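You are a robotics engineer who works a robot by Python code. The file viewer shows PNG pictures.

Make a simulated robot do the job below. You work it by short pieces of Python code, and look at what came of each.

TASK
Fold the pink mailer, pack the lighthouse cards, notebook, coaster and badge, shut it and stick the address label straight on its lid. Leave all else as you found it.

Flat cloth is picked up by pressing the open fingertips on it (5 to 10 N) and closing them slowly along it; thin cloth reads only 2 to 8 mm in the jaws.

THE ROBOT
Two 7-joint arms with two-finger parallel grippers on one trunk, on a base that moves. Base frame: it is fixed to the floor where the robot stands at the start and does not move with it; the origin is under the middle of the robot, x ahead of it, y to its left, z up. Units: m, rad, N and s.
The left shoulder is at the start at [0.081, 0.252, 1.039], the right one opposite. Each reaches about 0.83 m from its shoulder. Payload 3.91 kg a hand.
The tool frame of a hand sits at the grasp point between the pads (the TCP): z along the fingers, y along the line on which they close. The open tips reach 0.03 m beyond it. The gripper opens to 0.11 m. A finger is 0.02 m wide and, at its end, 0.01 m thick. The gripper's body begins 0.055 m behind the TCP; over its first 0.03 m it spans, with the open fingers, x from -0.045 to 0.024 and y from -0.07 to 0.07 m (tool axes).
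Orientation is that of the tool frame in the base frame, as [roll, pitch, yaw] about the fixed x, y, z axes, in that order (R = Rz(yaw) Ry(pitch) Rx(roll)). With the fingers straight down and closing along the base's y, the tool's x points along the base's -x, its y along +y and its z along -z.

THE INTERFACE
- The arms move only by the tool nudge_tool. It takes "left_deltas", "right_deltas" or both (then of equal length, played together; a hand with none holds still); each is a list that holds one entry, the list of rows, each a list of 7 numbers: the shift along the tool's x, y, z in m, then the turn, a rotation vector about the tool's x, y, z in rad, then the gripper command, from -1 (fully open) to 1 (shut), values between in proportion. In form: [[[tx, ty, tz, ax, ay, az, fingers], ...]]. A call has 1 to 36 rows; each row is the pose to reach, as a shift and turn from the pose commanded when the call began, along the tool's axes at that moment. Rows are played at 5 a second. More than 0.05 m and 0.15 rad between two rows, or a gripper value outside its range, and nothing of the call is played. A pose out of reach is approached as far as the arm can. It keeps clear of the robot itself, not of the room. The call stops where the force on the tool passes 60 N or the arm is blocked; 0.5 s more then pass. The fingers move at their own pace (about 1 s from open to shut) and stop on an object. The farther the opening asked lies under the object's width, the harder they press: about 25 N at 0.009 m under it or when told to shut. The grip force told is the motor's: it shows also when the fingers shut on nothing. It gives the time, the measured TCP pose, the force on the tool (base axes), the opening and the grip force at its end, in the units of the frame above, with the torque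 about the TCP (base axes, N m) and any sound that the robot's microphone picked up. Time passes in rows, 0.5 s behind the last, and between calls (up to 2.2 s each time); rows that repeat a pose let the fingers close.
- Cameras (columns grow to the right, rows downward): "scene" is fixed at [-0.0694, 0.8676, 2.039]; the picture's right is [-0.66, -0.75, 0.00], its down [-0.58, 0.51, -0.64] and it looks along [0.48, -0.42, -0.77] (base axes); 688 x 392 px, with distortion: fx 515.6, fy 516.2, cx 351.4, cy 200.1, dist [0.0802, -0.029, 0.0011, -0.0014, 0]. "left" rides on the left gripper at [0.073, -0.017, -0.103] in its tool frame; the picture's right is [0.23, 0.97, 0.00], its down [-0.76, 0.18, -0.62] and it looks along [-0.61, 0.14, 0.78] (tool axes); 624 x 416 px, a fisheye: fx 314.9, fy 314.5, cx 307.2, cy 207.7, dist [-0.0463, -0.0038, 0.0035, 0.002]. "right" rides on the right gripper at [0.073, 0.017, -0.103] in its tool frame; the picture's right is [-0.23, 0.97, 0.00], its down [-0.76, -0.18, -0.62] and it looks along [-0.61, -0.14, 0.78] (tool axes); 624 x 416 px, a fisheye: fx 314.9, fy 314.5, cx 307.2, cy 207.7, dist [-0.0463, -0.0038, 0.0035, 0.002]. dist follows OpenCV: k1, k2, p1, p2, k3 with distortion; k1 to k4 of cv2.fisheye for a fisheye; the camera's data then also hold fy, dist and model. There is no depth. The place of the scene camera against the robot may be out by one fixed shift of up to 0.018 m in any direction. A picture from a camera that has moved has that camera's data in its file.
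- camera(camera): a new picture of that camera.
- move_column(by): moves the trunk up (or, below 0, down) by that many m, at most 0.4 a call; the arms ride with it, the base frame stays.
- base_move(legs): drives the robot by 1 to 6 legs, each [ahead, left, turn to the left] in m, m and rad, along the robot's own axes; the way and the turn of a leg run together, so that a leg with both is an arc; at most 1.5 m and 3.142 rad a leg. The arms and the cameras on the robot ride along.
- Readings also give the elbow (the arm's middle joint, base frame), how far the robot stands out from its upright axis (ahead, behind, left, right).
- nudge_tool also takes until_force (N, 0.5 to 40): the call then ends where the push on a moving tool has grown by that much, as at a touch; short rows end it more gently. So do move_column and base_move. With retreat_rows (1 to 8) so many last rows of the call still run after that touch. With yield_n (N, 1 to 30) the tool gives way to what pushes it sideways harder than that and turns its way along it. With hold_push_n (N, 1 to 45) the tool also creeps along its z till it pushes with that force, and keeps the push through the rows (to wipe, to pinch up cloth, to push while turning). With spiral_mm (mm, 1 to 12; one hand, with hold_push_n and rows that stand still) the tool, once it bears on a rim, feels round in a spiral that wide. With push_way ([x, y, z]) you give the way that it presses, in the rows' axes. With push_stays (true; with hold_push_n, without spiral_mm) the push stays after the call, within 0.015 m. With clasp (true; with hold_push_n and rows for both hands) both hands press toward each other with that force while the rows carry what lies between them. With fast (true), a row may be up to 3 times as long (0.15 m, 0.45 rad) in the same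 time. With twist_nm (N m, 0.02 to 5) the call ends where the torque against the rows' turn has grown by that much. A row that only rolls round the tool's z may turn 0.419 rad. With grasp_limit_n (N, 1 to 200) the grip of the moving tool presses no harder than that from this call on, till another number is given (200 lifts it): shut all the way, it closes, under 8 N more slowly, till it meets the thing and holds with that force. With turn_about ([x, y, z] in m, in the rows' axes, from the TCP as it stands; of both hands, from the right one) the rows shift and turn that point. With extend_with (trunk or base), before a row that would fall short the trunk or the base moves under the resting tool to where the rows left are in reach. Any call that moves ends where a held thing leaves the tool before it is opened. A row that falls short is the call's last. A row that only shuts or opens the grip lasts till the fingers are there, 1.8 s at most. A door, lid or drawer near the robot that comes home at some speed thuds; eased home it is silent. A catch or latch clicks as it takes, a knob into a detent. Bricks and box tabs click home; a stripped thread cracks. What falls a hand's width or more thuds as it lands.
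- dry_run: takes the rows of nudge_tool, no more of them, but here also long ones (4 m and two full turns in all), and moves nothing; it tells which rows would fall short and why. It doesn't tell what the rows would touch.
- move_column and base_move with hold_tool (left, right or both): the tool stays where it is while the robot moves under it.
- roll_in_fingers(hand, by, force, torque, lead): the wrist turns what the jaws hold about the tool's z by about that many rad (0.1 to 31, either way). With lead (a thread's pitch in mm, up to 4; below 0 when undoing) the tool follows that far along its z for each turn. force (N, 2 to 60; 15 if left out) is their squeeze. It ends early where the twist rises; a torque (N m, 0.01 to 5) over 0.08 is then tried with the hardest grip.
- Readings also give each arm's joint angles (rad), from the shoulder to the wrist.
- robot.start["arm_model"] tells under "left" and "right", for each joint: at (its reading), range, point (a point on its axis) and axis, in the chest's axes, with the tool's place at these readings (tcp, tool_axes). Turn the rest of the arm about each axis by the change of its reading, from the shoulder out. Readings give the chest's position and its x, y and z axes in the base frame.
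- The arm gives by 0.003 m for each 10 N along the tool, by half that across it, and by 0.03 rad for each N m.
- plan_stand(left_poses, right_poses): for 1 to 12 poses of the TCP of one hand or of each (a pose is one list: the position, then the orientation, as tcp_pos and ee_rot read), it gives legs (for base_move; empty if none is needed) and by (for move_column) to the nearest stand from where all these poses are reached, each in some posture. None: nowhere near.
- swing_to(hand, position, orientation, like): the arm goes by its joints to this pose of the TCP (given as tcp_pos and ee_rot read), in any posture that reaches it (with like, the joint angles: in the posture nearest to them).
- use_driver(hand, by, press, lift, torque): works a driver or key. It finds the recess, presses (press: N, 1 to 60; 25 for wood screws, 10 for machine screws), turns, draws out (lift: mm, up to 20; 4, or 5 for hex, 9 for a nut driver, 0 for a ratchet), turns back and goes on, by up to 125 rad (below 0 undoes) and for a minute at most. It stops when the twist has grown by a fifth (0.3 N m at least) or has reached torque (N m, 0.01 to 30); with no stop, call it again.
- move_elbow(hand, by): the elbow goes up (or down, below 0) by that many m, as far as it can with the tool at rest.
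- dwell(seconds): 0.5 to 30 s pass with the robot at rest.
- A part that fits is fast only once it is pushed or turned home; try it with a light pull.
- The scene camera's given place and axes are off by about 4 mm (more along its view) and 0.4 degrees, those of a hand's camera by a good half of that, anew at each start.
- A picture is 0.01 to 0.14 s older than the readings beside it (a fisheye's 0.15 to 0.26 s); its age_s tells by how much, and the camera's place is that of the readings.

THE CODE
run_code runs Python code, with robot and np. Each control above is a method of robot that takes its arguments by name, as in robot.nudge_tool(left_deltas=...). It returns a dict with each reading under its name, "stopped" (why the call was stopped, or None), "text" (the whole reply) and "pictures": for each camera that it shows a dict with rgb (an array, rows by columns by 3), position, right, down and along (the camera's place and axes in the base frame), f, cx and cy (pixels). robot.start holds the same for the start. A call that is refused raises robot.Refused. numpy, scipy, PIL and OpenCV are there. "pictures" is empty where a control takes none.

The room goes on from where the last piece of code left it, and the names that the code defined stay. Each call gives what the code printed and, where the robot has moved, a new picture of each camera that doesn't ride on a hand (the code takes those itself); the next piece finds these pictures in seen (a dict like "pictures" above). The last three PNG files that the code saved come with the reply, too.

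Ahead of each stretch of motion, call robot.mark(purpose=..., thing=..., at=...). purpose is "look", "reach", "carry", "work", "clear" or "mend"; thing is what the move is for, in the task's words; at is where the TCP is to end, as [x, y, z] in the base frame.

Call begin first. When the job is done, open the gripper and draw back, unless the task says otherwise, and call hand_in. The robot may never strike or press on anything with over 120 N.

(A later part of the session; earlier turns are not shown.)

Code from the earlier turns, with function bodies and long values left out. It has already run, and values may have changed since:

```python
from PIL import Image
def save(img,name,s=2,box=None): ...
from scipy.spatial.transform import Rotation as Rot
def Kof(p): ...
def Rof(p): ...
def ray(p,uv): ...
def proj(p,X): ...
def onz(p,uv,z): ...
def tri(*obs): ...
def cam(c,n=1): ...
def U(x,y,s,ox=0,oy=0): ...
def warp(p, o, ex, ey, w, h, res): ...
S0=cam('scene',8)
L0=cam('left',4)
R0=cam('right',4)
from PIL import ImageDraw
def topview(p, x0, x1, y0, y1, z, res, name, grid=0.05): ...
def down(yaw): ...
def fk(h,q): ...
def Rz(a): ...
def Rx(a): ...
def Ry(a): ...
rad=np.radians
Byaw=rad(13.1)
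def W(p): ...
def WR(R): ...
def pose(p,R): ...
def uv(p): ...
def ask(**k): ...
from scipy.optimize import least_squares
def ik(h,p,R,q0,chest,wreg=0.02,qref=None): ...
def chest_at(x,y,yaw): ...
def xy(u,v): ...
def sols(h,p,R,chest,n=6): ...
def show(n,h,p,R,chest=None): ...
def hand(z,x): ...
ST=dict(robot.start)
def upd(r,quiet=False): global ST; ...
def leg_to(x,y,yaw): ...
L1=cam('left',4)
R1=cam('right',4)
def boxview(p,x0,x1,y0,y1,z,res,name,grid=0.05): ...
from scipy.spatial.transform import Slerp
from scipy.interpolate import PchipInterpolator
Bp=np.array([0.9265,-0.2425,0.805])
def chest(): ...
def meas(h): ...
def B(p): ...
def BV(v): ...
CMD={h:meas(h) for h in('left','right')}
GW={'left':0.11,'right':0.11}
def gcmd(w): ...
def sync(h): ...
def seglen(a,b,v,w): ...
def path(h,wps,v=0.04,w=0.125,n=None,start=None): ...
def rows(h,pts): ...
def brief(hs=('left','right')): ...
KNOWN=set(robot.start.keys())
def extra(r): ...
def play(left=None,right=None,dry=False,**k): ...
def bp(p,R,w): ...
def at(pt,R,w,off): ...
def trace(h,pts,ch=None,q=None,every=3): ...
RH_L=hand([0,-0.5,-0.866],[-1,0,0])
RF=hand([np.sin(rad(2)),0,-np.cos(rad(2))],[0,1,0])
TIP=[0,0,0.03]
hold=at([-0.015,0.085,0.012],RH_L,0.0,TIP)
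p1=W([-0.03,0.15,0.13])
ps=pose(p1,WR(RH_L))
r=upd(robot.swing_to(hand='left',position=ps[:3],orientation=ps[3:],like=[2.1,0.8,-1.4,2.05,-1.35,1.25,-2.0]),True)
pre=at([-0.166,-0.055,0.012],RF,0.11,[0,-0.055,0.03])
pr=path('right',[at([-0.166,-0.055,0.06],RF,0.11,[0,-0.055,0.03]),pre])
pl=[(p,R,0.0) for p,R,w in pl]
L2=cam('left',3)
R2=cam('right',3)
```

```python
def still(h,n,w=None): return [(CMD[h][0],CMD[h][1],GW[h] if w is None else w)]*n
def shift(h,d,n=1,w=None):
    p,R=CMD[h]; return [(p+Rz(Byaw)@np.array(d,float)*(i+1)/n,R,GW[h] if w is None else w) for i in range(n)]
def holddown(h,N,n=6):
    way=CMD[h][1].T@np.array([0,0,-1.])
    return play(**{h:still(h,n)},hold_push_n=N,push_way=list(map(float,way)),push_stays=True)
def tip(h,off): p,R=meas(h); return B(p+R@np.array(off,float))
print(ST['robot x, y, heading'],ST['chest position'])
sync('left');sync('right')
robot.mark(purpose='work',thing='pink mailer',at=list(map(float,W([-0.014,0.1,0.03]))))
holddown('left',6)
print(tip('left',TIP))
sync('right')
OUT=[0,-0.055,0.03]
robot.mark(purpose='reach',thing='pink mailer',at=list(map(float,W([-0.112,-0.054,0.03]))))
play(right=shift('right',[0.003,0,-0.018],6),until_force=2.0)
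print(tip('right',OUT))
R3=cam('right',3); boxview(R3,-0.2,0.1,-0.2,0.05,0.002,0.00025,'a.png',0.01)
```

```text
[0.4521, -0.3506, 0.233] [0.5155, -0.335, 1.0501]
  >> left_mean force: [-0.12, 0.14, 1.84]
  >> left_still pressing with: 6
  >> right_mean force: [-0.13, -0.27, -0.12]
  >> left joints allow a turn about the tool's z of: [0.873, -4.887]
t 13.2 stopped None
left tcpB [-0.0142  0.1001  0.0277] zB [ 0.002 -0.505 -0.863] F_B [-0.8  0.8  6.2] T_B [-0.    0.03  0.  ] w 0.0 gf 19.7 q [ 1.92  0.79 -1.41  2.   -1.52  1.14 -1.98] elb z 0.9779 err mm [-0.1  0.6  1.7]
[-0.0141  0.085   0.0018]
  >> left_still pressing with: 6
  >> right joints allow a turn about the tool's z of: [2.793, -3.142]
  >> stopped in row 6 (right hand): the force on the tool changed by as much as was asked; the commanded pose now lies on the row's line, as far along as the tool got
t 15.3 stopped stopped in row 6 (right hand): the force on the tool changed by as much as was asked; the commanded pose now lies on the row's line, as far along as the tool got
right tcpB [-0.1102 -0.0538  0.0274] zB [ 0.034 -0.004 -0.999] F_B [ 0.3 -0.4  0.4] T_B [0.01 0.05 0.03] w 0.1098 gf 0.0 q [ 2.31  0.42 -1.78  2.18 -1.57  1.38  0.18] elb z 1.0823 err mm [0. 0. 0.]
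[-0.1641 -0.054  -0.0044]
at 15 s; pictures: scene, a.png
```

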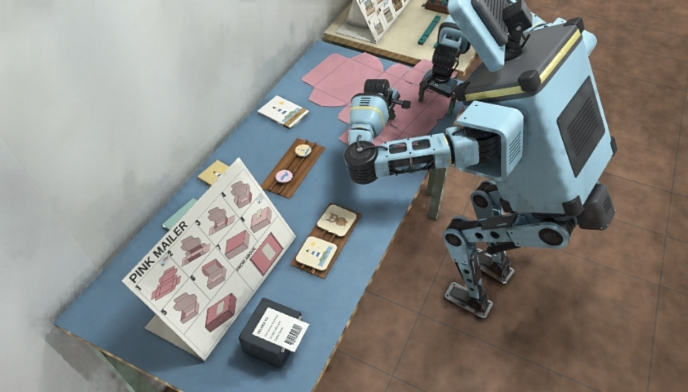

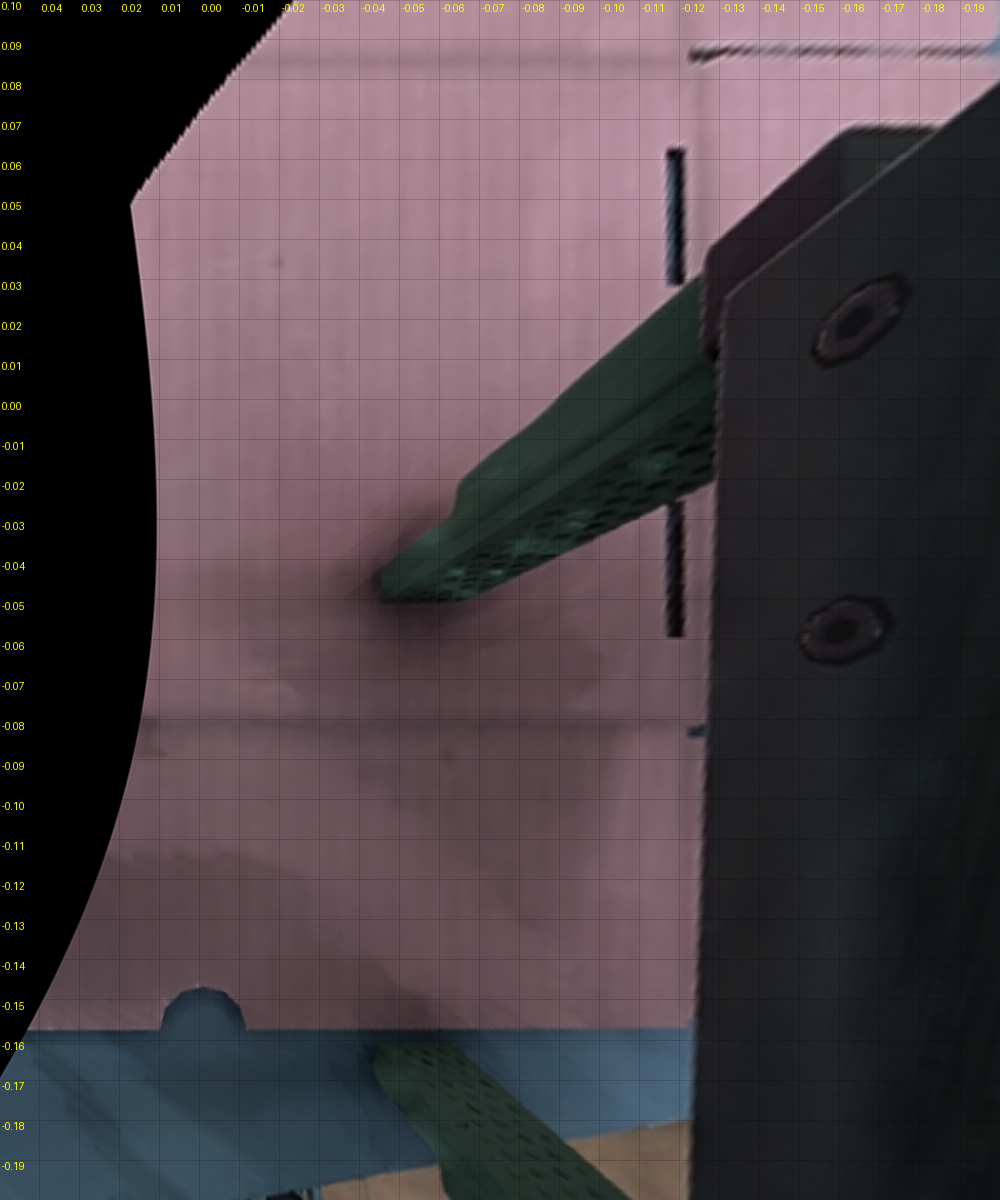

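```python
Bp[2]=0.8003
boxview(R3,-0.2,0.1,-0.2,0.05,0.0016,0.00025,'a.png',0.01)
robot.mark(purpose='work',thing='pink mailer',at=list(map(float,W([-0.104,-0.054,0.032]))))
play(right=shift('right',[0.0056,0,-0.0002],3))
brief(['left']);print(tip('right',OUT))
R3=cam('right',3); boxview(R3,-0.2,0.1,-0.2,0.05,0.0016,0.00025,'b.png',0.01)
```

```text
>> left_still pressing with: 6
  >> right joints allow a turn about the tool's z of: [2.793, -3.142]
t 16.2 stopped None
right tcpB [-0.1057 -0.0546  0.0317] zB [ 0.032 -0.004 -0.999] F_B [-3.2 -0.6  0.8] T_B [-0.02  0.17  0.09] w 0.1098 gf 0.0 q [ 2.31  0.42 -1.78  2.17 -1.56  1.38  0.17] elb z 1.0823 err mm [-1.1 -0.7 -0.2]
left tcpB [-0.0142  0.1001  0.0325] zB [ 0.004 -0.505 -0.863] F_B [ 0.1 -0.4  6.1] T_B [-0.04 -0.03 -0.04] w 0.0 gf 19.7 q [ 1.92  0.79 -1.41  2.   -1.53  1.14 -1.98] elb z 0.9779 err mm [-0.1  0.6  1.8]
[-0.1597 -0.0547 -0.    ]
at 16 s; pictures: scene, a.png, b.png
```

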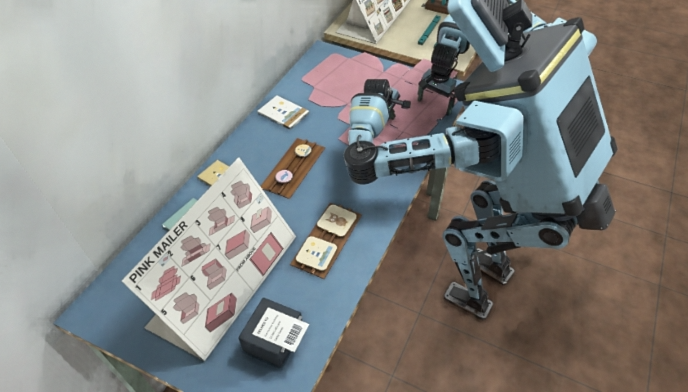

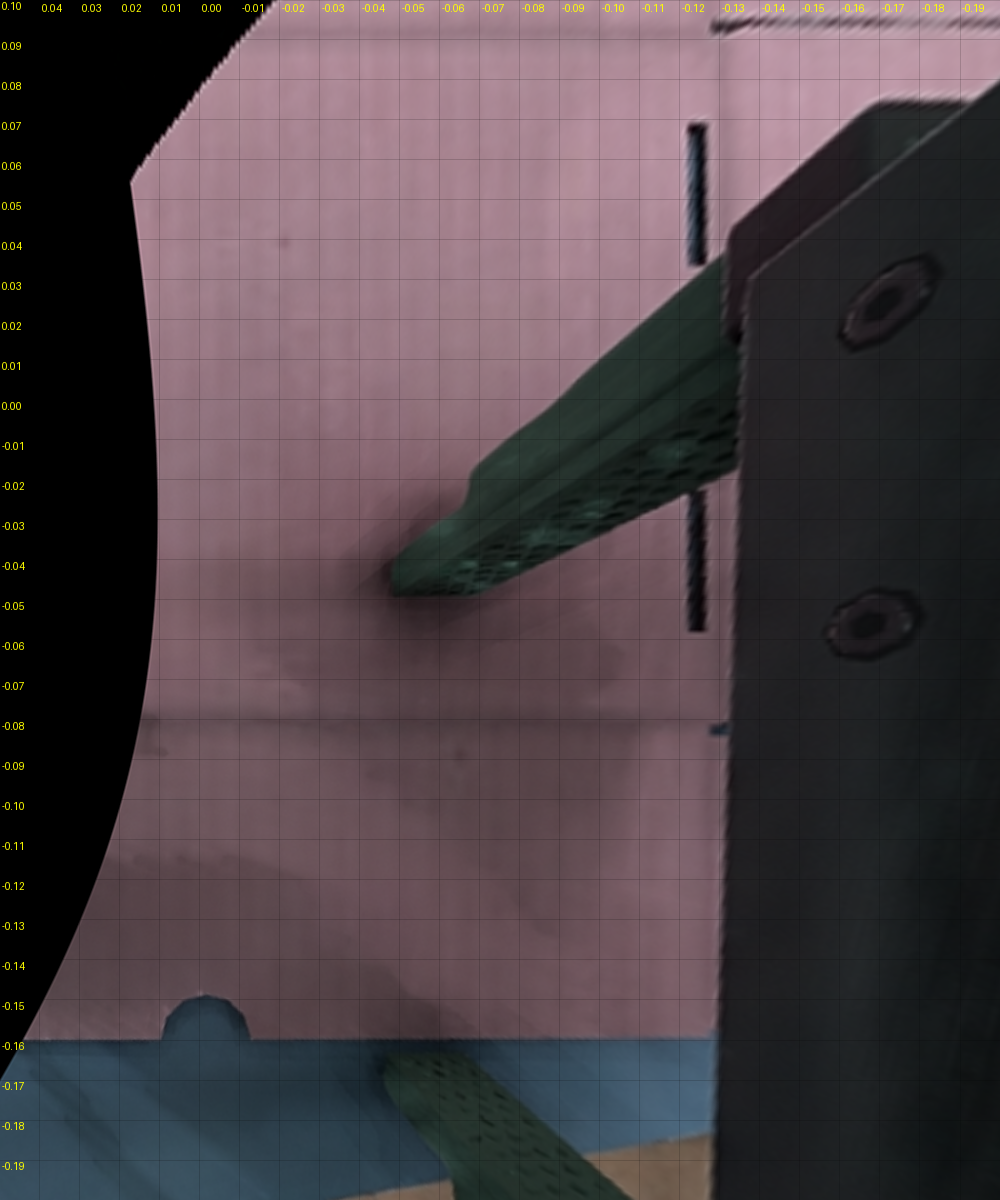

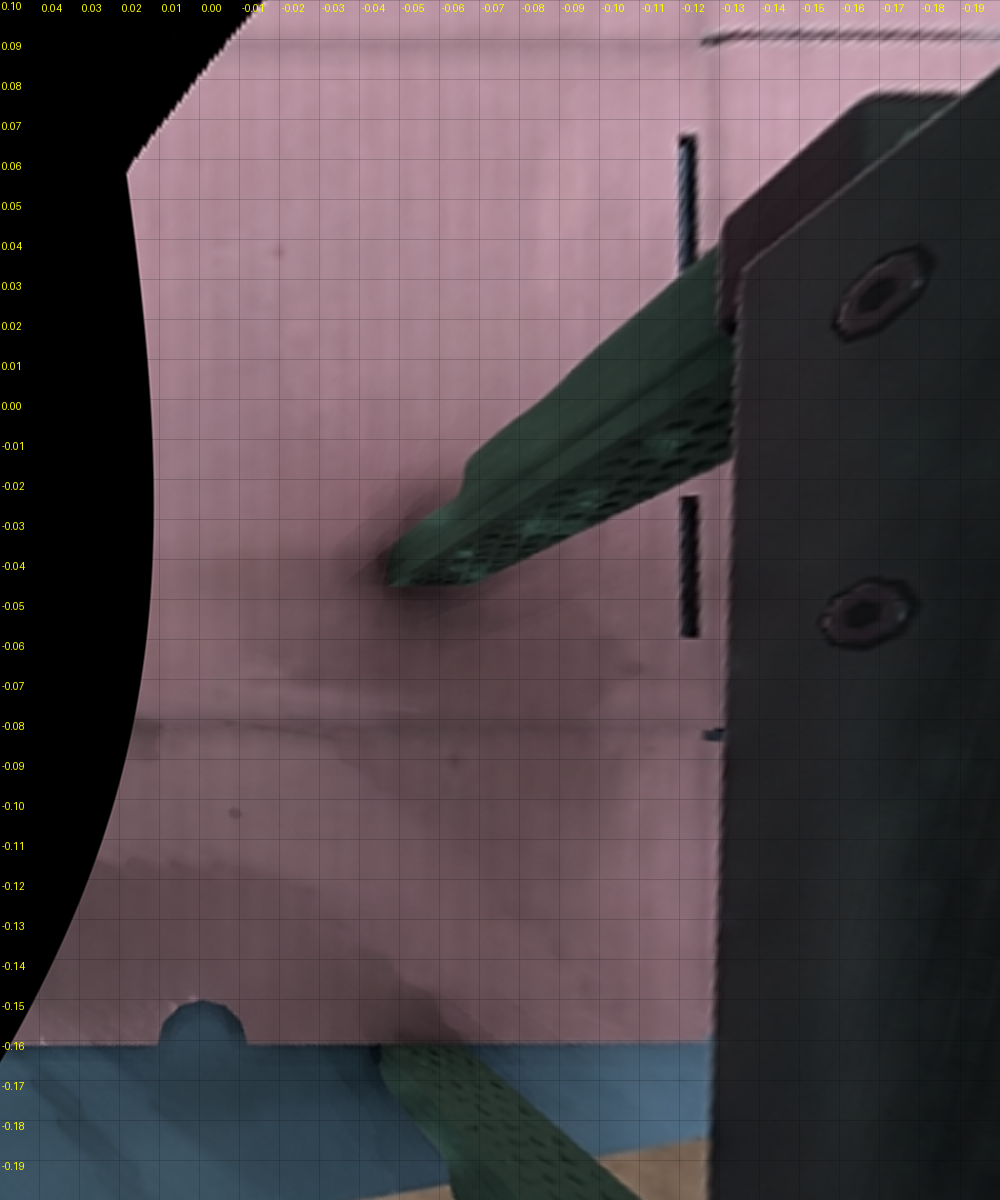

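```python
holddown('left',15,5)
p0,R0_=CMD['right']
def arcpts(h,c,axis_dir,r,angs,bias,w=None):
    # move the tool (no turn) as a point at radius r, lying flat in direction axis_dir from the crease
    p,R=CMD[h]; e=np.array(axis_dir,float); out=[]
    for a,b in zip(angs,bias):
        d=e*((r-b)*np.cos(rad(a))-r)+np.array([0,0,(r-b)*np.sin(rad(a))]); out.append((p+Rz(Byaw)@d,R,GW[h]))
    return out
pts=arcpts('right',None,[-1,0,0],0.077,[0,1.5,5,10,16,23,30],[0.0011,0.0013,0.0014,0.0015,0.0016,0.0017,0.0018])
robot.mark(purpose='work',thing='pink mailer',at=list(map(float,pts[-1][0])))
play(right=pts);brief(['left']);print(tip('right',OUT))
L4=cam('left',2);R4=cam('right',2)
save(L4['rgb'],'left.png');save(R4['rgb'],'right.png')
```

```text
>> left_mean force: [-1.28, 1.4, 12.98]
  >> left_still pressing with: 15
  >> right_mean force: [-2.01, -1.74, 1.3]
  >> left joints allow a turn about the tool's z of: [0.873, -4.887]
t 17.4 stopped None
left tcpB [-0.0154  0.1005  0.0322] zB [ 0.004 -0.507 -0.862] F_B [-1.1  2.5 15.6] T_B [-0.04  0.04  0.01] w 0.0 gf 19.7 q [ 1.91  0.79 -1.4   2.   -1.53  1.14 -1.99] elb z 0.9809 err mm [-0.2  1.5  4.2]
  >> left_still pressing with: 15
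  >> right joints allow a turn about the tool's z of: [3.142, -2.967]
t 20.0 stopped None
right tcpB [-0.0917 -0.0549  0.0688] zB [ 0.035 -0.002 -0.999] F_B [ 0.3 -0.6  0. ] T_B [-0.   -0.01  0.02] w 0.1098 gf 0.0 q [ 2.36  0.43 -1.71  2.13 -1.48  1.44  0.11] elb z 1.1003 err mm [ 1.  -1.1 -0.7]
left tcpB [-0.015   0.1005  0.0322] zB [ 0.008 -0.509 -0.861] F_B [-0.3  2.1 16.1] T_B [-0.1   0.01 -0.04] w 0.0 gf 18.9 q [ 1.91  0.79 -1.4   2.   -1.53  1.14 -1.99] elb z 0.9809 err mm [0.2 1.5 4.2]
[-0.1457 -0.055   0.0369]
at 20 s; pictures: scene, left.png, right.png
```

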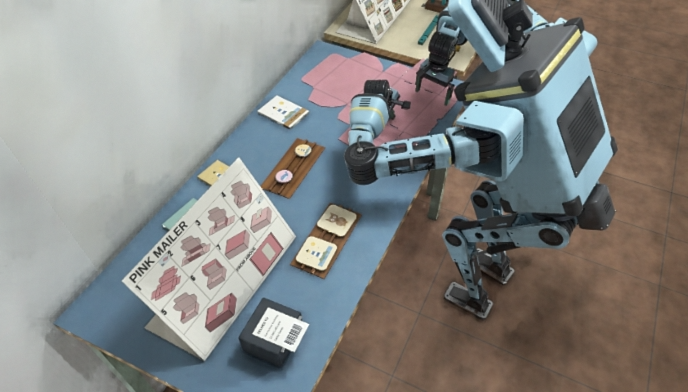

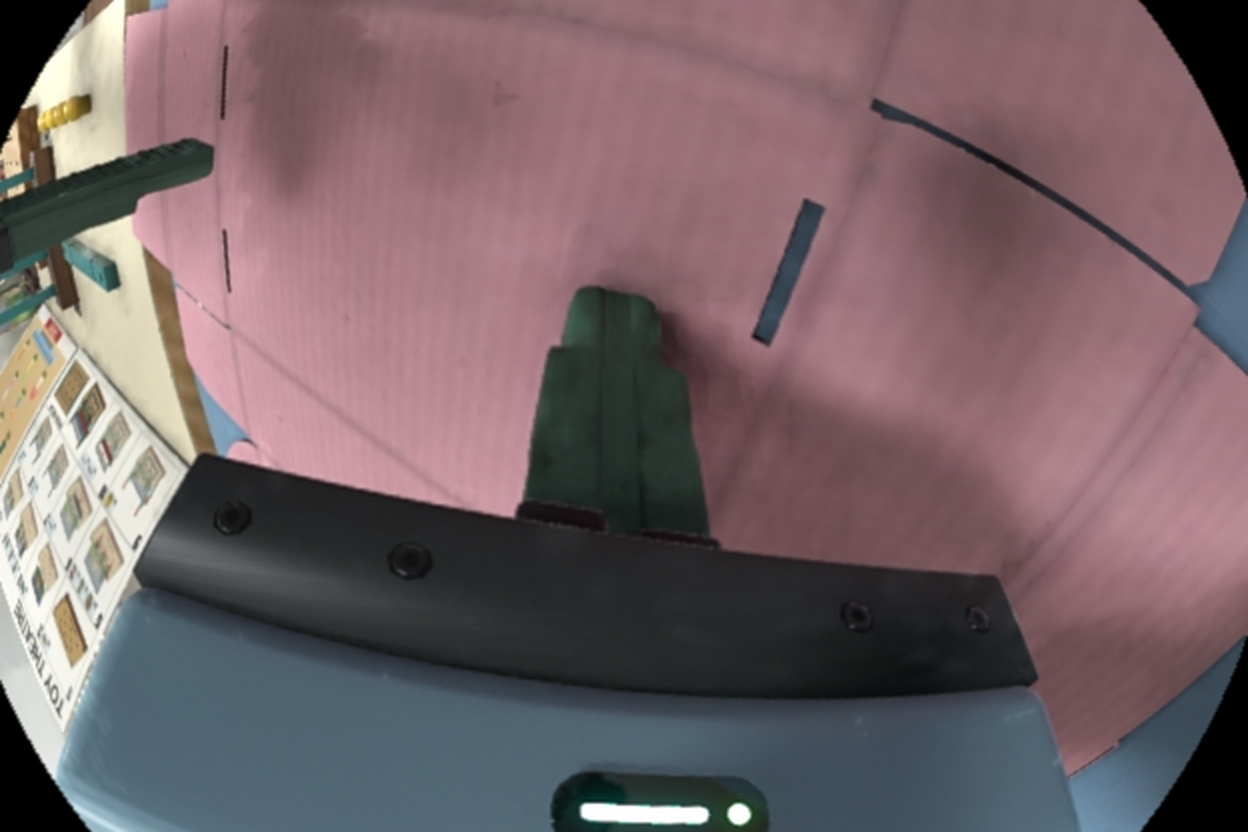

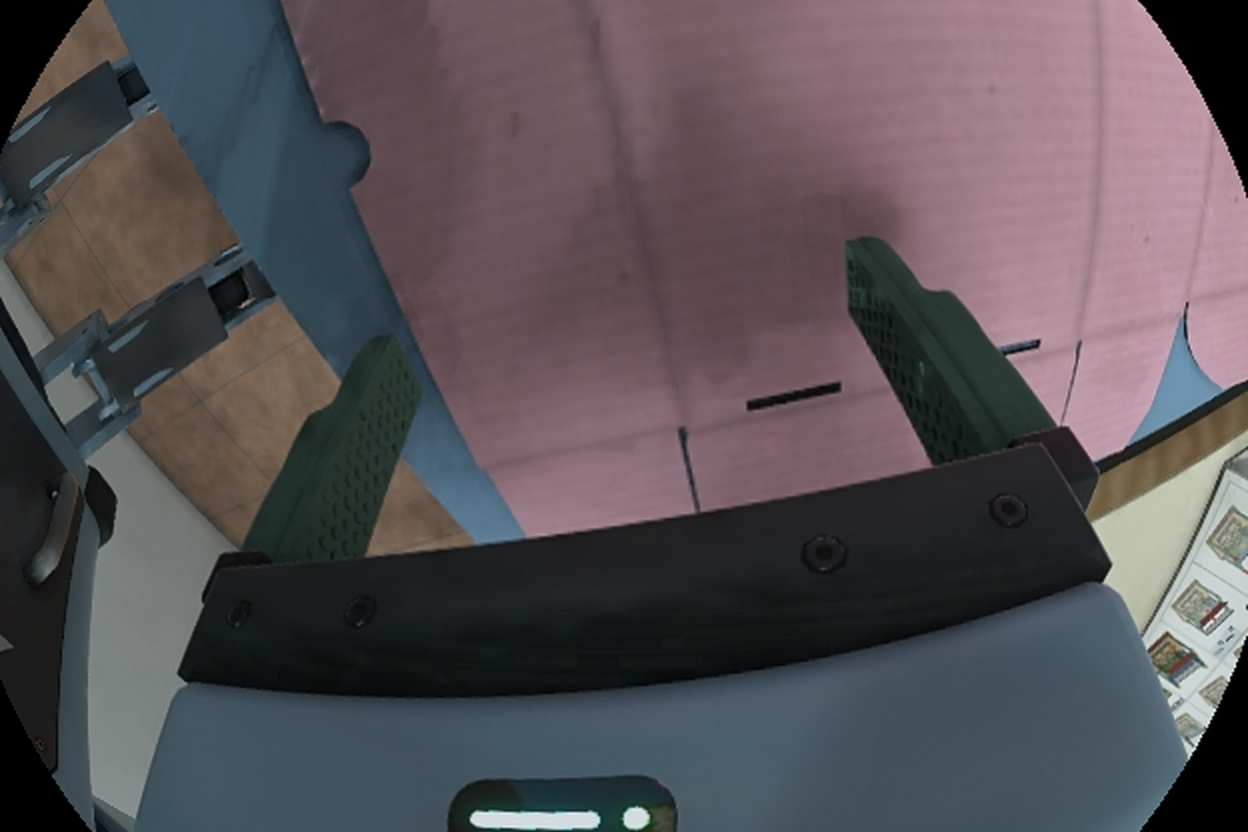

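```python
R4=cam('right',6);L4=cam('left',6);S4=cam('scene',4)
boxview(R4,-0.2,0.1,-0.2,0.05,0.0016,0.00025,'a.png',0.01)
boxview(L4,-0.2,0.1,-0.15,0.3,0.0016,0.0003,'b.png',0.01)
print(B(R4['position']),B(L4['position']))
ps=[robot.camera(camera='right')['pictures']['right'] for i in range(5)]
for p in ps: print(p['position'],p['along'])
```

```text
[-0.0794  0.0188  0.173 ] [-0.0872  0.1364  0.1284]
[ 0.8449 -0.2422  0.9733] [ 0.0278 -0.6193 -0.7847]
[ 0.8449 -0.2422  0.9733] [ 0.0278 -0.6193 -0.7847]
[ 0.8449 -0.2422  0.9733] [ 0.0278 -0.6193 -0.7847]
[ 0.8449 -0.2422  0.9733] [ 0.0278 -0.6193 -0.7847]
[ 0.8449 -0.2422  0.9733] [ 0.0278 -0.6193 -0.7847]
at 20 s; pictures: a.png, b.png
```

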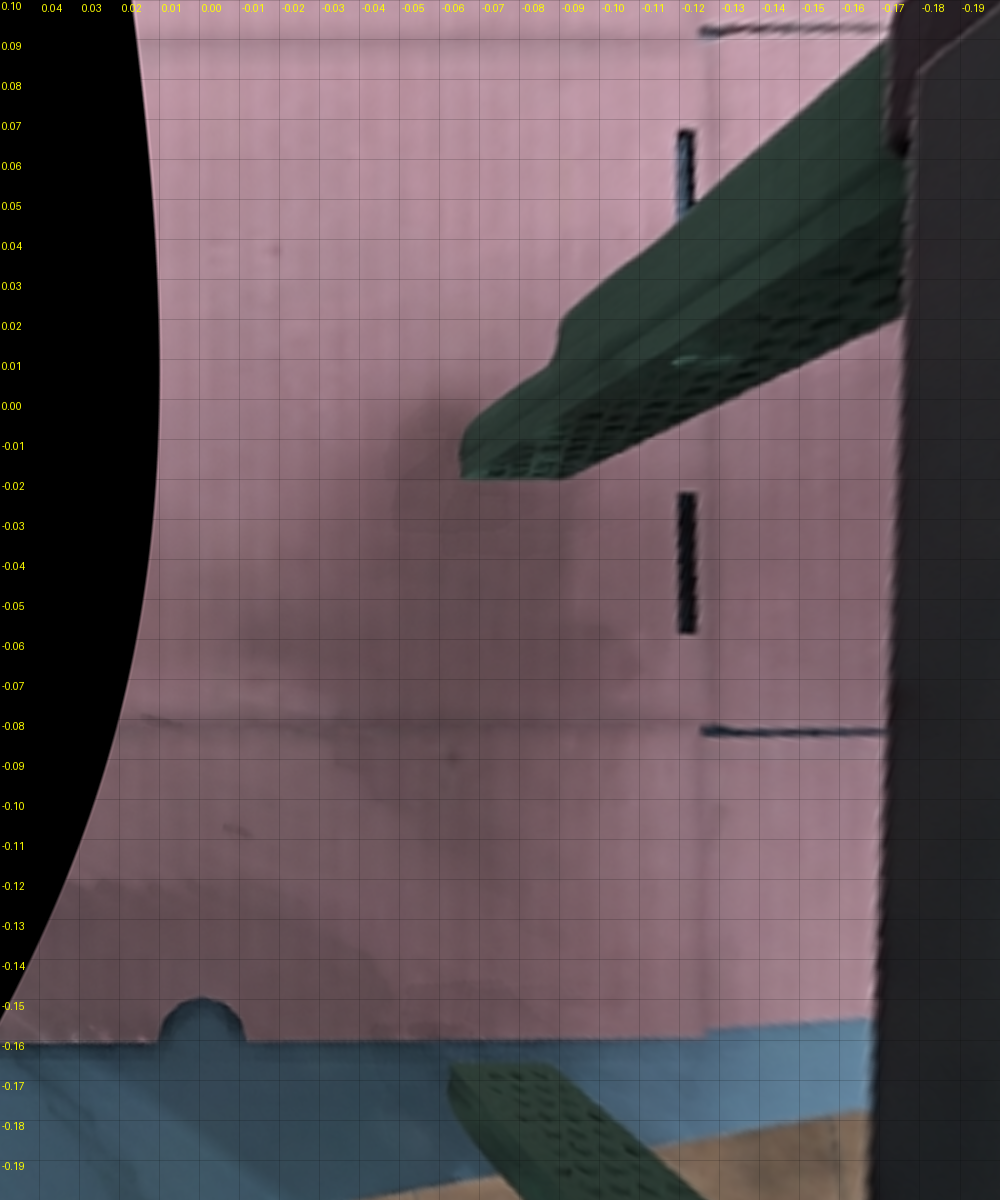

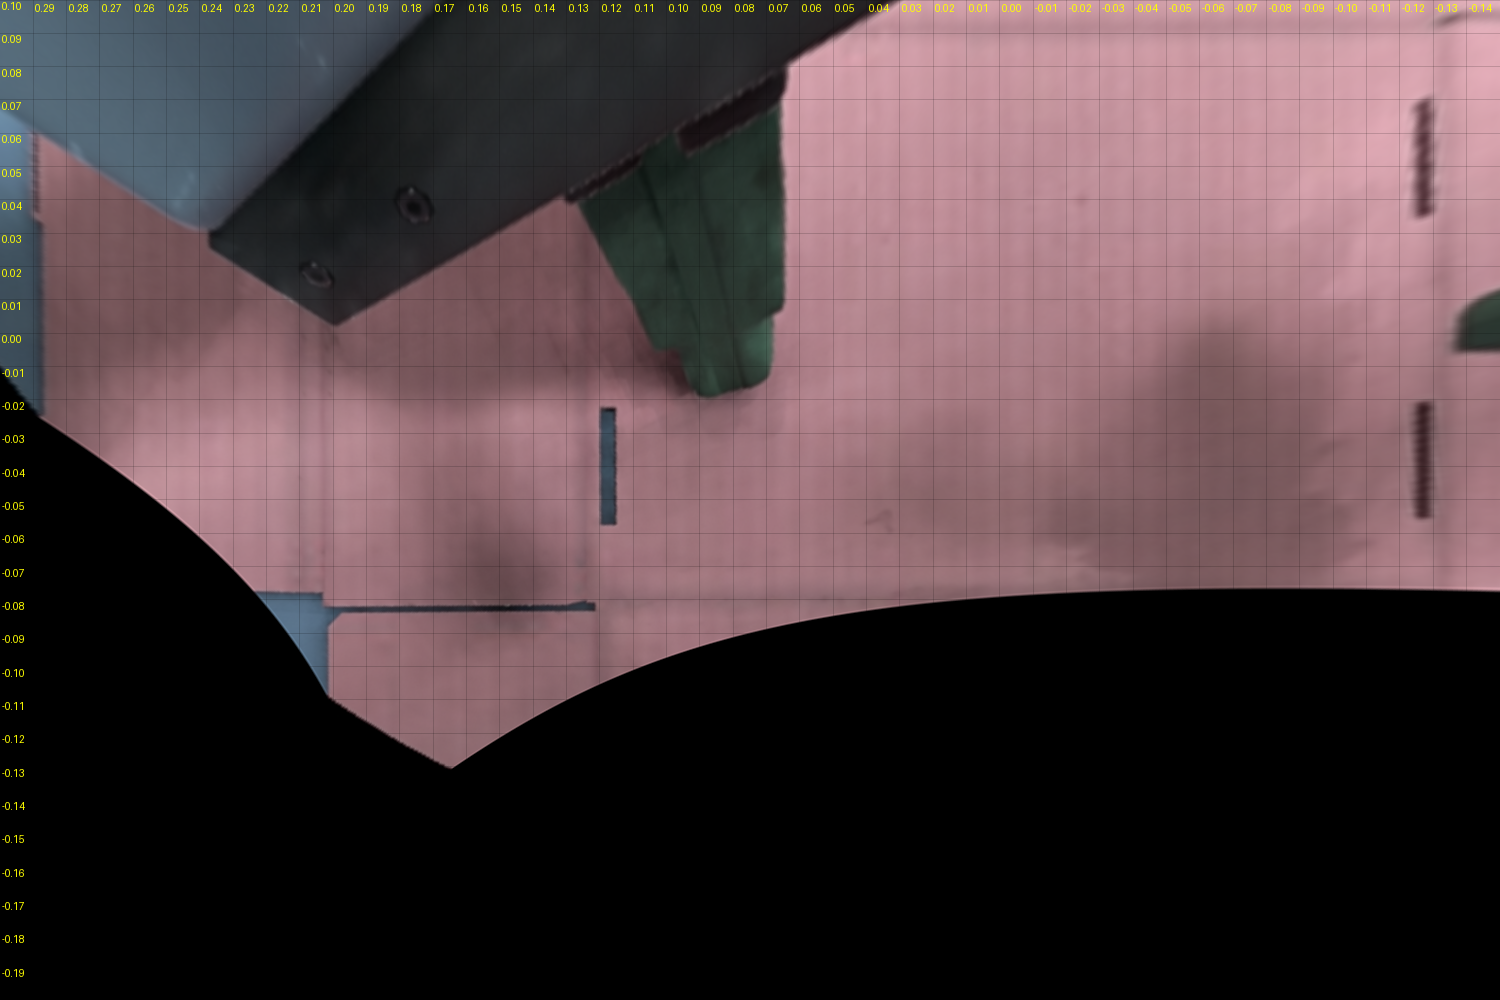

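```python
from scipy.ndimage import map_coordinates, gaussian_filter
NOM={'left':dict(t=np.array([0.073,-0.017,-0.103])),'right':dict(t=np.array([0.073,0.017,-0.103]))}
# nominal mounts from the start readings
for h,p in (('left',L0),('right',R0)):
    s=robot.start; Rt=Rot.from_euler('xyz',s[h+'_ee_rot']).as_matrix(); pt=np.array(s[h+'_tcp_pos'])
    NOM[h]=dict(t=Rt.T@(p['position']-pt),R=Rt.T@Rof(p)); print(h,NOM[h]['t'])
for h,p in (('left',L4),('right',R4)):
    pt,Rt=meas(h); print(h,Rt.T@(p['position']-pt),Rot.from_matrix(NOM[h]['R'].T@Rt.T@Rof(p)).as_rotvec())
im=Image.new('RGB',(1600,1600))
for i,(p,bx) in enumerate([(L1,(160,115,210,165)),(L1,(392,163,442,213)),(R1,(170,160,220,210)),(R1,(410,112,460,162))]):
    im.paste(Image.fromarray(p['rgb'].astype(np.uint8)).crop(bx).resize((800,800),Image.BICUBIC),(800*(i%2),800*(i//2)))
im.save('a.png')
```

```text
left [ 0.0724 -0.017  -0.1024]
right [ 0.0733  0.016  -0.1016]
left [ 0.0713 -0.0182 -0.1016] [ 0.0001 -0.0027  0.0018]
right [ 0.0735  0.0159 -0.1039] [-0.0002  0.0019 -0.0009]
at 20 s; pictures: a.png
```

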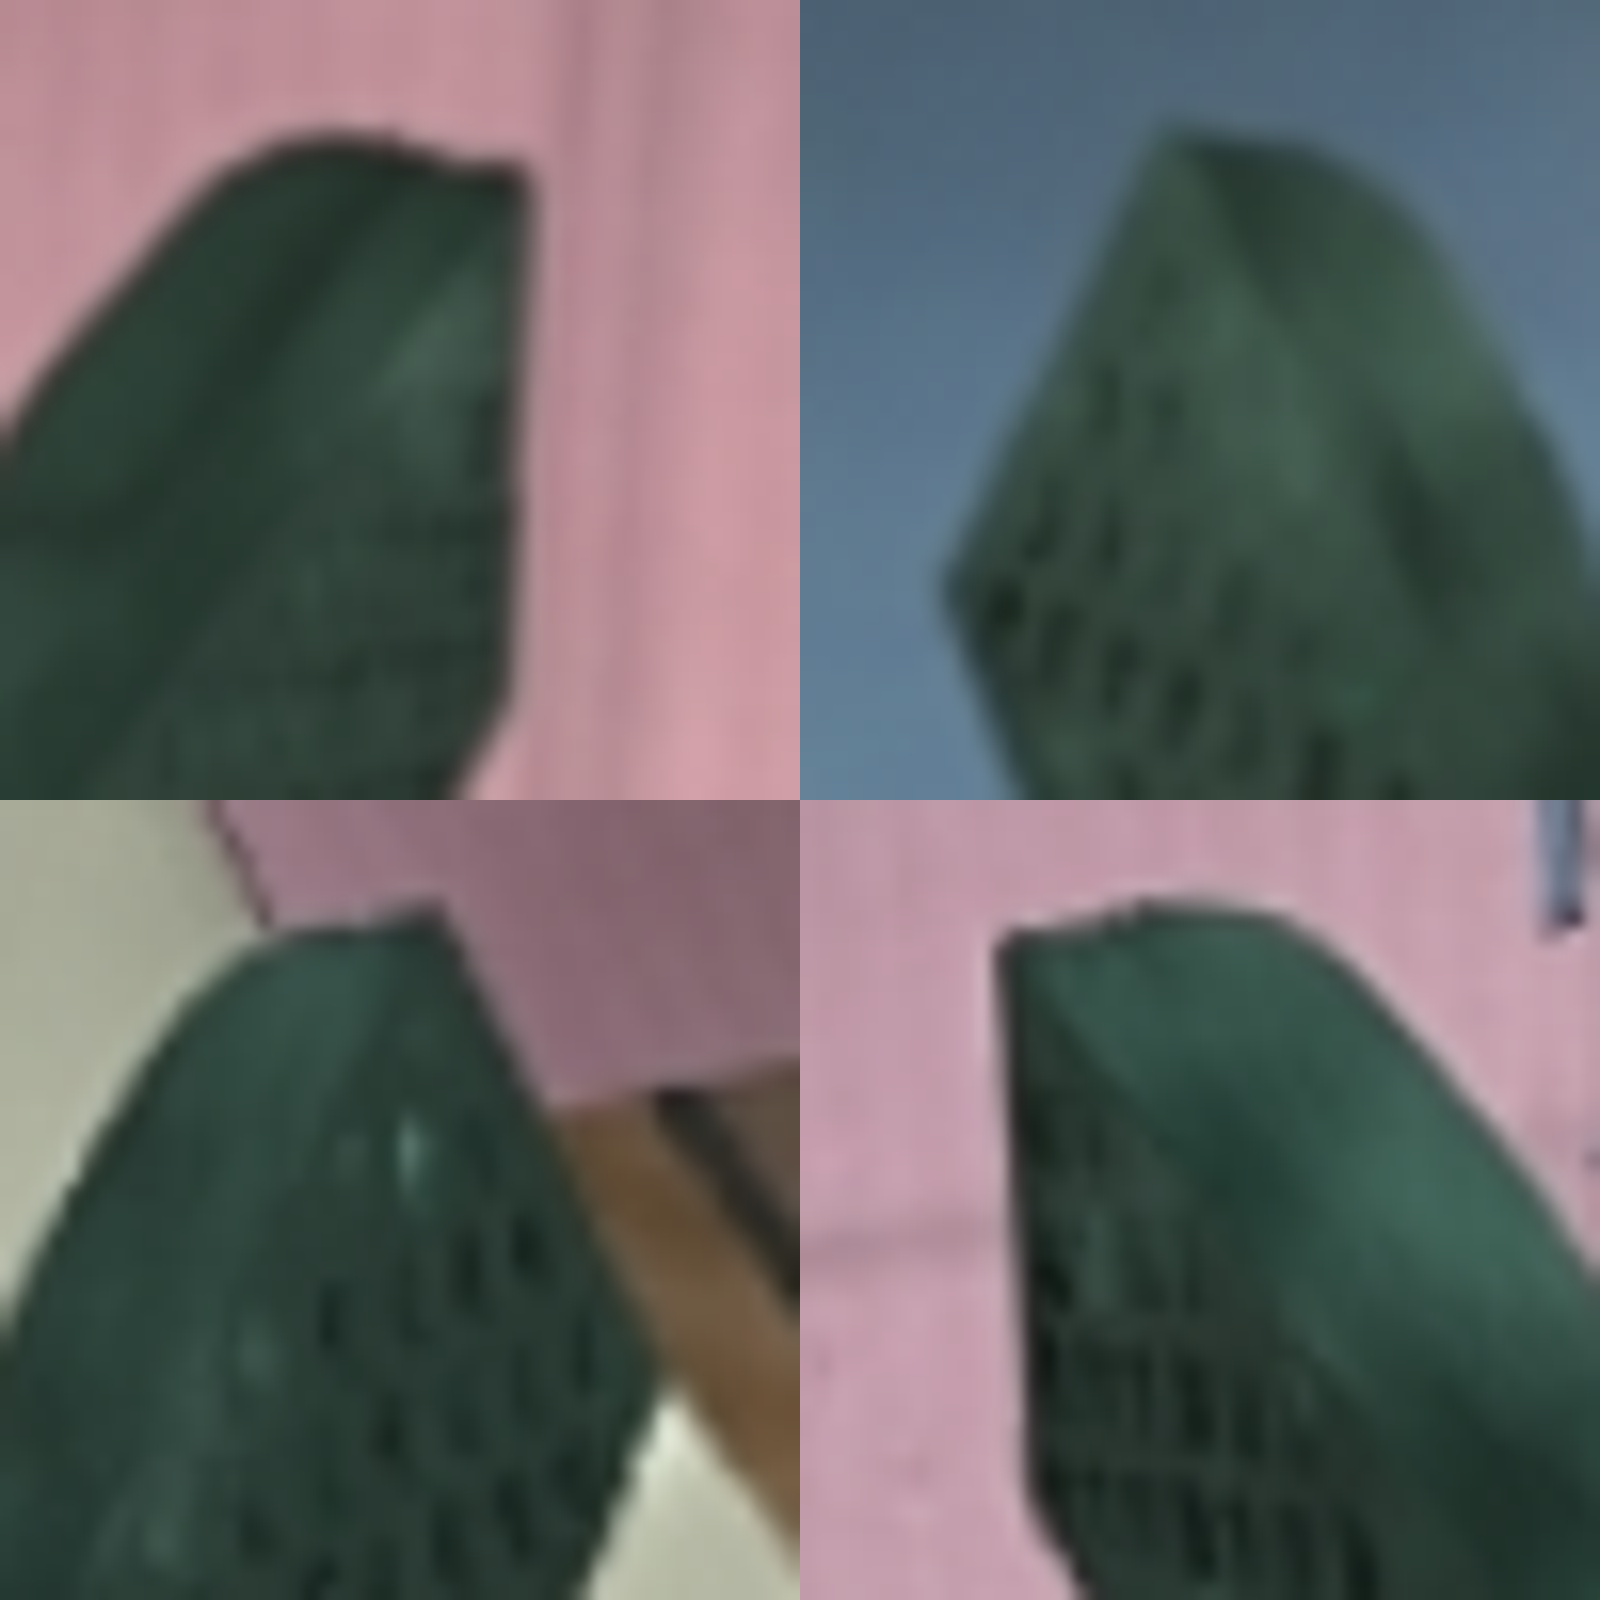

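```python
def unwarp(p,Bp_,z,x1,y1,res,c,r): return proj(p,Bp_+Rz(rad(13.1))@np.array([x1-r*res,y1-c*res,z]))[0]
B1=np.array([0.929,-0.243,0.803]);B2=np.array([0.9265,-0.2425,0.8003])
def model(d):
    sx,sy,sl,ix,iy,ex,ey,nx=d
    return dict(BL=(sx,sy),FL=(-sx,sy),BR=(sx,-sy),FR=(-sx,-sy),FRf=(-sx-sl,-sy),BRb=(sx+sl,-sy),iBL=(ix,iy),iFL=(-ix,iy),iFR=(-ix,-iy),eFR=(-ex,-ey),eBR=(ex,-ey),eBL=(ex,ey),eFL=(-ex,ey),N=(-nx,0))
obs=[]
for k,c in dict(BL=(493,648),FL=(493,870),BR=(1095,648),FR=(1095,870),iBL=(78,565),iFL=(78,955),iFR=(1510,951),eFR=(1303,1115),eBR=(1301,403),eBL=(286,403),FRf=(1095,913),BRb=(1095,605)).items(): obs.append((0,'right',R1,k,unwarp(R1,B1,0,0.3,0.32,0.0004,*c)))
for k,c in dict(FL=(505,857),BR=(1106,635),FR=(1106,857),iBL=(92,550),iFL=(92,941),N=(802,1122),eFL=(298,1105),eBL=(300,388)).items(): obs.append((1,'left',L1,k,unwarp(L1,B1,0,0.3,0.32,0.0004,*c)))
for k,c in dict(FRf=(689,637),BRb=(688,135),N=(202,1000)).items(): obs.append((2,'right',R3,k,unwarp(R3,B2,0.0016,0.1,0.05,0.00025,*c)))
for k,c in dict(FR=(687,563),FRf=(687,633),BRb=(686,130),N=(202,997)).items(): obs.append((3,'right',R4,k,unwarp(R4,B2,0.0016,0.1,0.05,0.00025,*c)))
for k,c in dict(FL=(608,466),FR=(1423,460),BR=(1423,157)).items(): obs.append((4,'left',L4,k,unwarp(L4,B2,0.0016,0.1,0.3,0.0003,*c)))
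for k,c in dict(FL=(799,256),FR=(243,251)).items():
    if k=='FL': obs.append((5,'left',L2,k,np.array(U(*c,2))))
    else: obs.append((5,'left',L2,'BR',np.array(U(*c,2))))
for k,c in dict(BL=(583,537),FL=(727,605),BR=(831,296),FR=(974,359),iBL=(338,692),iFL=(597,825)).items(): obs.append((6,'scene',S0,k,np.array(U(*c,7,290,40))))
tips=[('left',(1,-1),U(535,165,16,160,115)),('left',(-1,-1),U(512,700,16,160,115)),('left',(1,1),U(362,118,16,392,163)),('left',(-1,1),U(137,585,16,392,163)),
      ('right',(1,-1),U(440,98,16,170,160)),('right',(-1,-1),U(668,575,16,170,160)),('right',(1,1),U(197,138,16,410,112)),('right',(-1,1),U(232,700,16,410,112))]
def adj(p,o):
    R=Rof(p); q=dict(p); q['position']=p['position']+R@o[:3]; R2=R@Rot.from_rotvec(o[3:]).as_matrix(); q['right'],q['down'],q['along']=R2.T; return q
def toolcam(h):
    p=dict(L0 if h=='left' else R0); p['position']=np.array([0.073,-0.017 if h=='left' else 0.017,-0.103]); p['right'],p['down'],p['along']=NOM[h]['R'].T; return p
def res(x):
    off=dict(left=x[0:6],right=x[6:12],scene=x[12:18]); bx=x[18:22]; M=model(x[22:30]); tz,tw=x[30:32]; pp=x[32:].reshape(7,6); r=[]
    for i,h,p,k,px in obs:
        X=bx[:3]+Rz(bx[3])@np.r_[M[k],0]; r+=list((proj(adj(p,off[h]+pp[i]),X)[0]-px)/0.5)
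    for h,s,px in tips: r+=list((proj(adj(toolcam(h),off[h]),[s[0]*tw,s[1]*0.055,tz])[0]-np.array(px))/0.6)
    r+=list(x[0:12]/np.tile([.0015]*3+[.003]*3,2))+list(x[12:18]/([.007]*3+[.005]*3))+list((pp/([.0006]*3+[.0012]*3)).ravel())
    return np.array(r)
x0=np.r_[np.zeros(18),0.9265,-0.2425,0.805,rad(13.1),0.044,0.119,0.017,0.078,0.283,0.141,0.199,0.149,0.03,0.01,np.zeros(42)]
f=least_squares(res,x0,x_scale=0.001);x=f.x;sd=np.sqrt(np.diag(np.linalg.inv(f.jac.T@f.jac)))
print('rms',np.sqrt(np.mean(f.fun**2)));print(x[:18].reshape(3,6));print(x[18:22],np.degrees(x[21]),sd[18:22]);print(x[22:32],sd[22:32])
OFF=dict(left=x[0:6],right=x[6:12],scene=x[12:18])
```

```text
rms 0.5125935296558306
[[ 0.0012 -0.0002 -0.      0.0045  0.0009  0.0006]
 [-0.0009 -0.      0.0026 -0.0035 -0.0007 -0.0011]
 [ 0.0016  0.0008  0.0006 -0.0008  0.0001 -0.0018]]
[ 0.928  -0.2433  0.8026  0.231 ] 13.237104329442728 [0.0005 0.0004 0.001  0.0015]
[0.0443 0.12   0.0174 0.0775 0.285  0.1425 0.2024 0.1508 0.0275 0.0095] [0.0002 0.0003 0.0003 0.0004 0.0006 0.0005 0.0005 0.0006 0.0009 0.0001]
at 20 s; pictures: none, as the robot has not moved
```

```python
_cam=cam
def cam(c,n=2): return adj(_cam(c,n),OFF[c])
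Bp=np.array([0.928,-0.2433,0.8015]);Byaw=rad(13.24)
TZ=0.0285;TIP=[0,0,TZ];OUT=[0,-0.055,TZ]
A_,B_,H_=0.0845,0.126,0.076
def lean(a): return hand([np.sin(rad(a)),0,-np.cos(rad(a))],[0,1,0])
dr=np.array([-0.043,-0.035,0])
w1=at(dr+[-0.170,-0.088,0.012],lean(20),0.11,OUT)
w2=at(dr+[-0.154,-0.088,-0.028],lean(20),0.11,OUT)
pr=path('right',[w1,w2]);trace('right',pr);play(right=pr,dry=True)
print(B(w2[0]),B(w2[0]+w2[1]@[0,0.055,TZ]))
for c in (L4,R4): pass
print(tip('left',TIP),tip('right',OUT))
```

```text
0 [ 2.39  0.5  -1.73  2.32 -1.55  1.43  0.24] err 0.0000 elbowB [-0.11 -0.38  0.31]
   2 [ 2.55  0.51 -1.88  2.48 -1.64  1.34  0.39] err 0.0246 elbowB [-0.12 -0.38  0.35]
   3 [ 2.71  0.41 -2.04  2.48 -1.67  1.19  0.46] err 0.0421 elbowB [-0.13 -0.36  0.39]
   4 [ 2.79  0.32 -2.17  2.48 -1.73  1.05  0.52] err 0.0426 elbowB [-0.14 -0.33  0.42]
   5 [ 2.79  0.25 -2.31  2.48 -1.89  0.95  0.64] err 0.0309 elbowB [-0.13 -0.31  0.42]
6 rows: right hand would fall short: row 3, 4, 5, 6 (row 3: joint 4 at its end (1 is at the shoulder); short by 0.015 m and 0.052 rad; the last pose is in reach with the trunk moved by 0.1 m; with extend_with the robot looks for a place from which the rows are in reach)
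[-0.1551 -0.123   0.0176] [-0.0936 -0.123   0.0096]
[-0.0159  0.0872  0.0065] [-0.1471 -0.0535  0.0372]
at 20 s; pictures: scene
```

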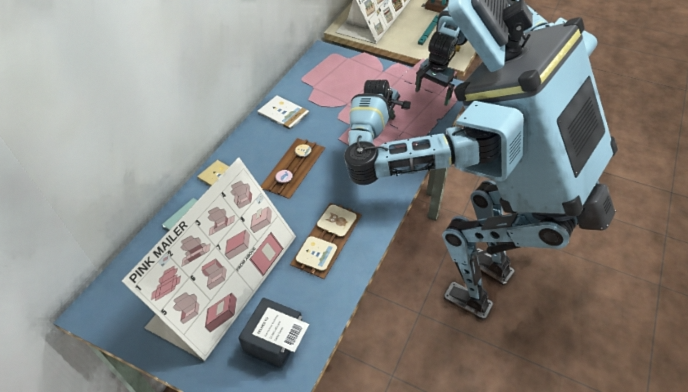

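```python
robot.mark(purpose='reach',thing='pink mailer',at=list(map(float,w1[0])))
r=upd(robot.move_column(by=0.1,hold_tool='both'),True);extra(r);sync('left');sync('right');brief()
print(ST['chest position'],ST['chest axes'],ST['trunk travel left (down, up)'],B(chest()[0]))
pr=path('right',[w1,w2]);trace('right',pr);play(right=pr,dry=True)
```

```text
>> left_still pressing with: 15
left tcpB [-0.0159  0.1003  0.0306] zB [ 0.003 -0.506 -0.863] F_B [-1.8  1.9 15.5] T_B [-0.03  0.06  0.02] w 0.0 gf 19.0 q [ 1.68  0.74 -1.53  1.85 -1.62  0.98 -2.12] elb z 1.0414 err mm [-0.3  1.4  4.2]
right tcpB [-0.0934 -0.0531  0.0673] zB [ 0.035 -0.002 -0.999] F_B [-0.  -1.   0.4] T_B [-0.03 -0.    0.03] w 0.1098 gf 0.0 q [ 2.13  0.39 -1.9   2.05 -1.67  1.28  0.1 ] elb z 1.1512 err mm [0. 0. 0.]
[0.4986, -0.3383, 1.1434] [[0.8676, 0.2015, -0.4546], [-0.2263, 0.9741, -0.0001], [0.4428, 0.1029, 0.8907]] [-0.4, 0.115] [-0.4397  0.0059  0.3419]
   0 [ 2.15  0.46 -1.95  2.25 -1.82  1.28  0.25] err 0.0000 elbowB [-0.11 -0.37  0.35]
   2 [ 2.16  0.52 -2.05  2.48 -2.08  1.34  0.48] err 0.0025 elbowB [-0.12 -0.39  0.36]
   3 [ 2.22  0.44 -2.16  2.48 -2.16  1.31  0.58] err 0.0170 elbowB [-0.11 -0.37  0.37]
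   4 [ 2.24  0.41 -2.24  2.48 -2.24  1.27  0.65] err 0.0127 elbowB [-0.11 -0.36  0.38]
   5 [ 2.19  0.42 -2.29  2.45 -2.35  1.26  0.66] err 0.0000 elbowB [-0.11 -0.36  0.36]
6 rows: right hand would fall short: row 4, 5 (row 4: joint 4 at its end (1 is at the shoulder); short by 0.006 m and 0.035 rad; another posture of the arm reaches the last pose; with extend_with the robot looks for a place from which the rows are in reach)
at 22 s; pictures: scene
```

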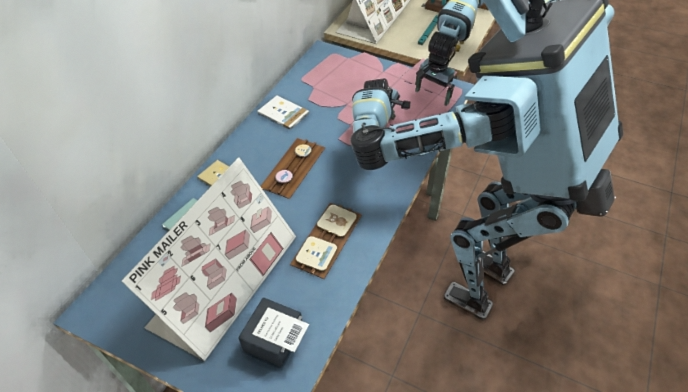

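```python
dr=np.array([-0.047,-0.035,0]);YF=-0.066
def edge_pose(th,al,s,Y,o=np.zeros(3),gap=0.0):
    E=np.array([-A_-H_*np.cos(rad(th))-gap,Y,H_*np.sin(rad(th))])+o
    return at(E,lean(al),0.11,[0,-0.055,TZ-s])
def face_pose(th,rho,Y,o=np.zeros(3),al=0):
    E=np.array([-A_-rho*np.cos(rad(th))-0.001*np.sin(rad(th)),Y,rho*np.sin(rad(th))+0.001])+o
    return at(E,lean(al),0.11,OUT)
w1=at(dr+[-0.168,YF,0.008],lean(10),0.11,OUT)
def frontpath(o): return [edge_pose(0,14,0.012,YF,o,0.005),edge_pose(0,19,0.027,YF,o,0.002),edge_pose(12,17,0.027,YF,o),edge_pose(30,10,0.026,YF,o),edge_pose(50,3,0.025,YF,o),edge_pose(70,0,0.025,YF,o),face_pose(90,0.052,YF,o),face_pose(105,0.052,YF,o)]
pr=path('right',[w1]+frontpath(dr),v=0.02);trace('right',pr,every=2);play(right=pr,dry=True)
```

```text
0 [ 2.14  0.44 -1.93  2.19 -1.75  1.28  0.2 ] err 0.0000 elbowB [-0.11 -0.36  0.35]
   2 [ 2.13  0.49 -1.98  2.36 -1.9   1.3   0.35] err 0.0000 elbowB [-0.12 -0.38  0.35]
   4 [ 2.1   0.48 -2.04  2.42 -2.06  1.32  0.45] err 0.0000 elbowB [-0.12 -0.38  0.34]
   6 [ 2.07  0.45 -2.09  2.42 -2.24  1.37  0.53] err 0.0001 elbowB [-0.11 -0.37  0.32]
   8 [ 2.17  0.52 -2.    2.3  -1.85  1.25  0.25] err 0.0001 elbowB [-0.12 -0.39  0.36]
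   10 [ 2.19  0.53 -1.96  2.14 -1.63  1.24  0.02] err 0.0000 elbowB [-0.12 -0.39  0.37]
   12 [ 2.19  0.52 -1.94  2.02 -1.58  1.25 -0.1 ] err 0.0000 elbowB [-0.12 -0.39  0.37]
13 rows: every row is in reach
at 22 s; pictures: scene
```

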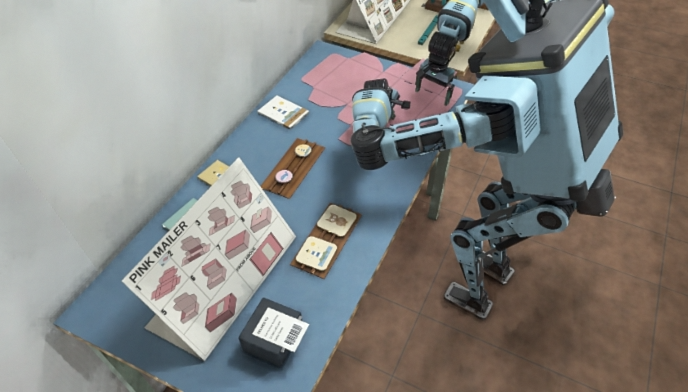

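```python
p,R=CMD['left']
tgt=p+Rz(Byaw)@(dr+[-0.0008,-0.0006,0.001])
robot.mark(purpose='work',thing='pink mailer',at=list(map(float,tgt)))
n=8; e=(1-np.cos(np.pi*np.arange(1,n+1)/n))/2
pl=[(p+(tgt-p)*k,R,0.0) for k in e]
pr=path('right',[w1],n=n)
play(pl,pr)
Bp=Bp+Rz(Byaw)@dr
L5=cam('left');R5=cam('right')
boxview(R5,-0.2,0.12,-0.23,0.07,0.0015,0.00025,'a.png',0.01)
boxview(L5,-0.2,0.15,-0.2,0.3,0.0015,0.00035,'b.png',0.01)
```

```text
>> left joints allow a turn about the tool's z of: [1.047, -5.411]
  >> right joints allow a turn about the tool's z of: [2.967, -3.84]
t 24.3 stopped None
left tcpB [-0.061   0.0668  0.0298] zB [ 0.01  -0.505 -0.863] F_B [ 1.9  5.8 13.9] T_B [ 0.04 -0.04  0.05] w 0.0 gf 19.8 q [ 1.66  0.7  -1.56  2.   -1.79  0.97 -1.88] elb z 1.0316 err mm [2.3 3.4 2.4]
right tcpB [-0.1662 -0.0999  0.0455] zB [ 0.176  0.002 -0.984] F_B [ 0.6  0.2 -0.7] T_B [ 0.04 -0.02 -0.01] w 0.1098 gf 0.1 q [ 2.09  0.49 -2.02  2.41 -2.04  1.32  0.43] elb z 1.1391 err mm [-0.4  1.1 -0.1]
at 24 s; pictures: scene, a.png, b.png
```

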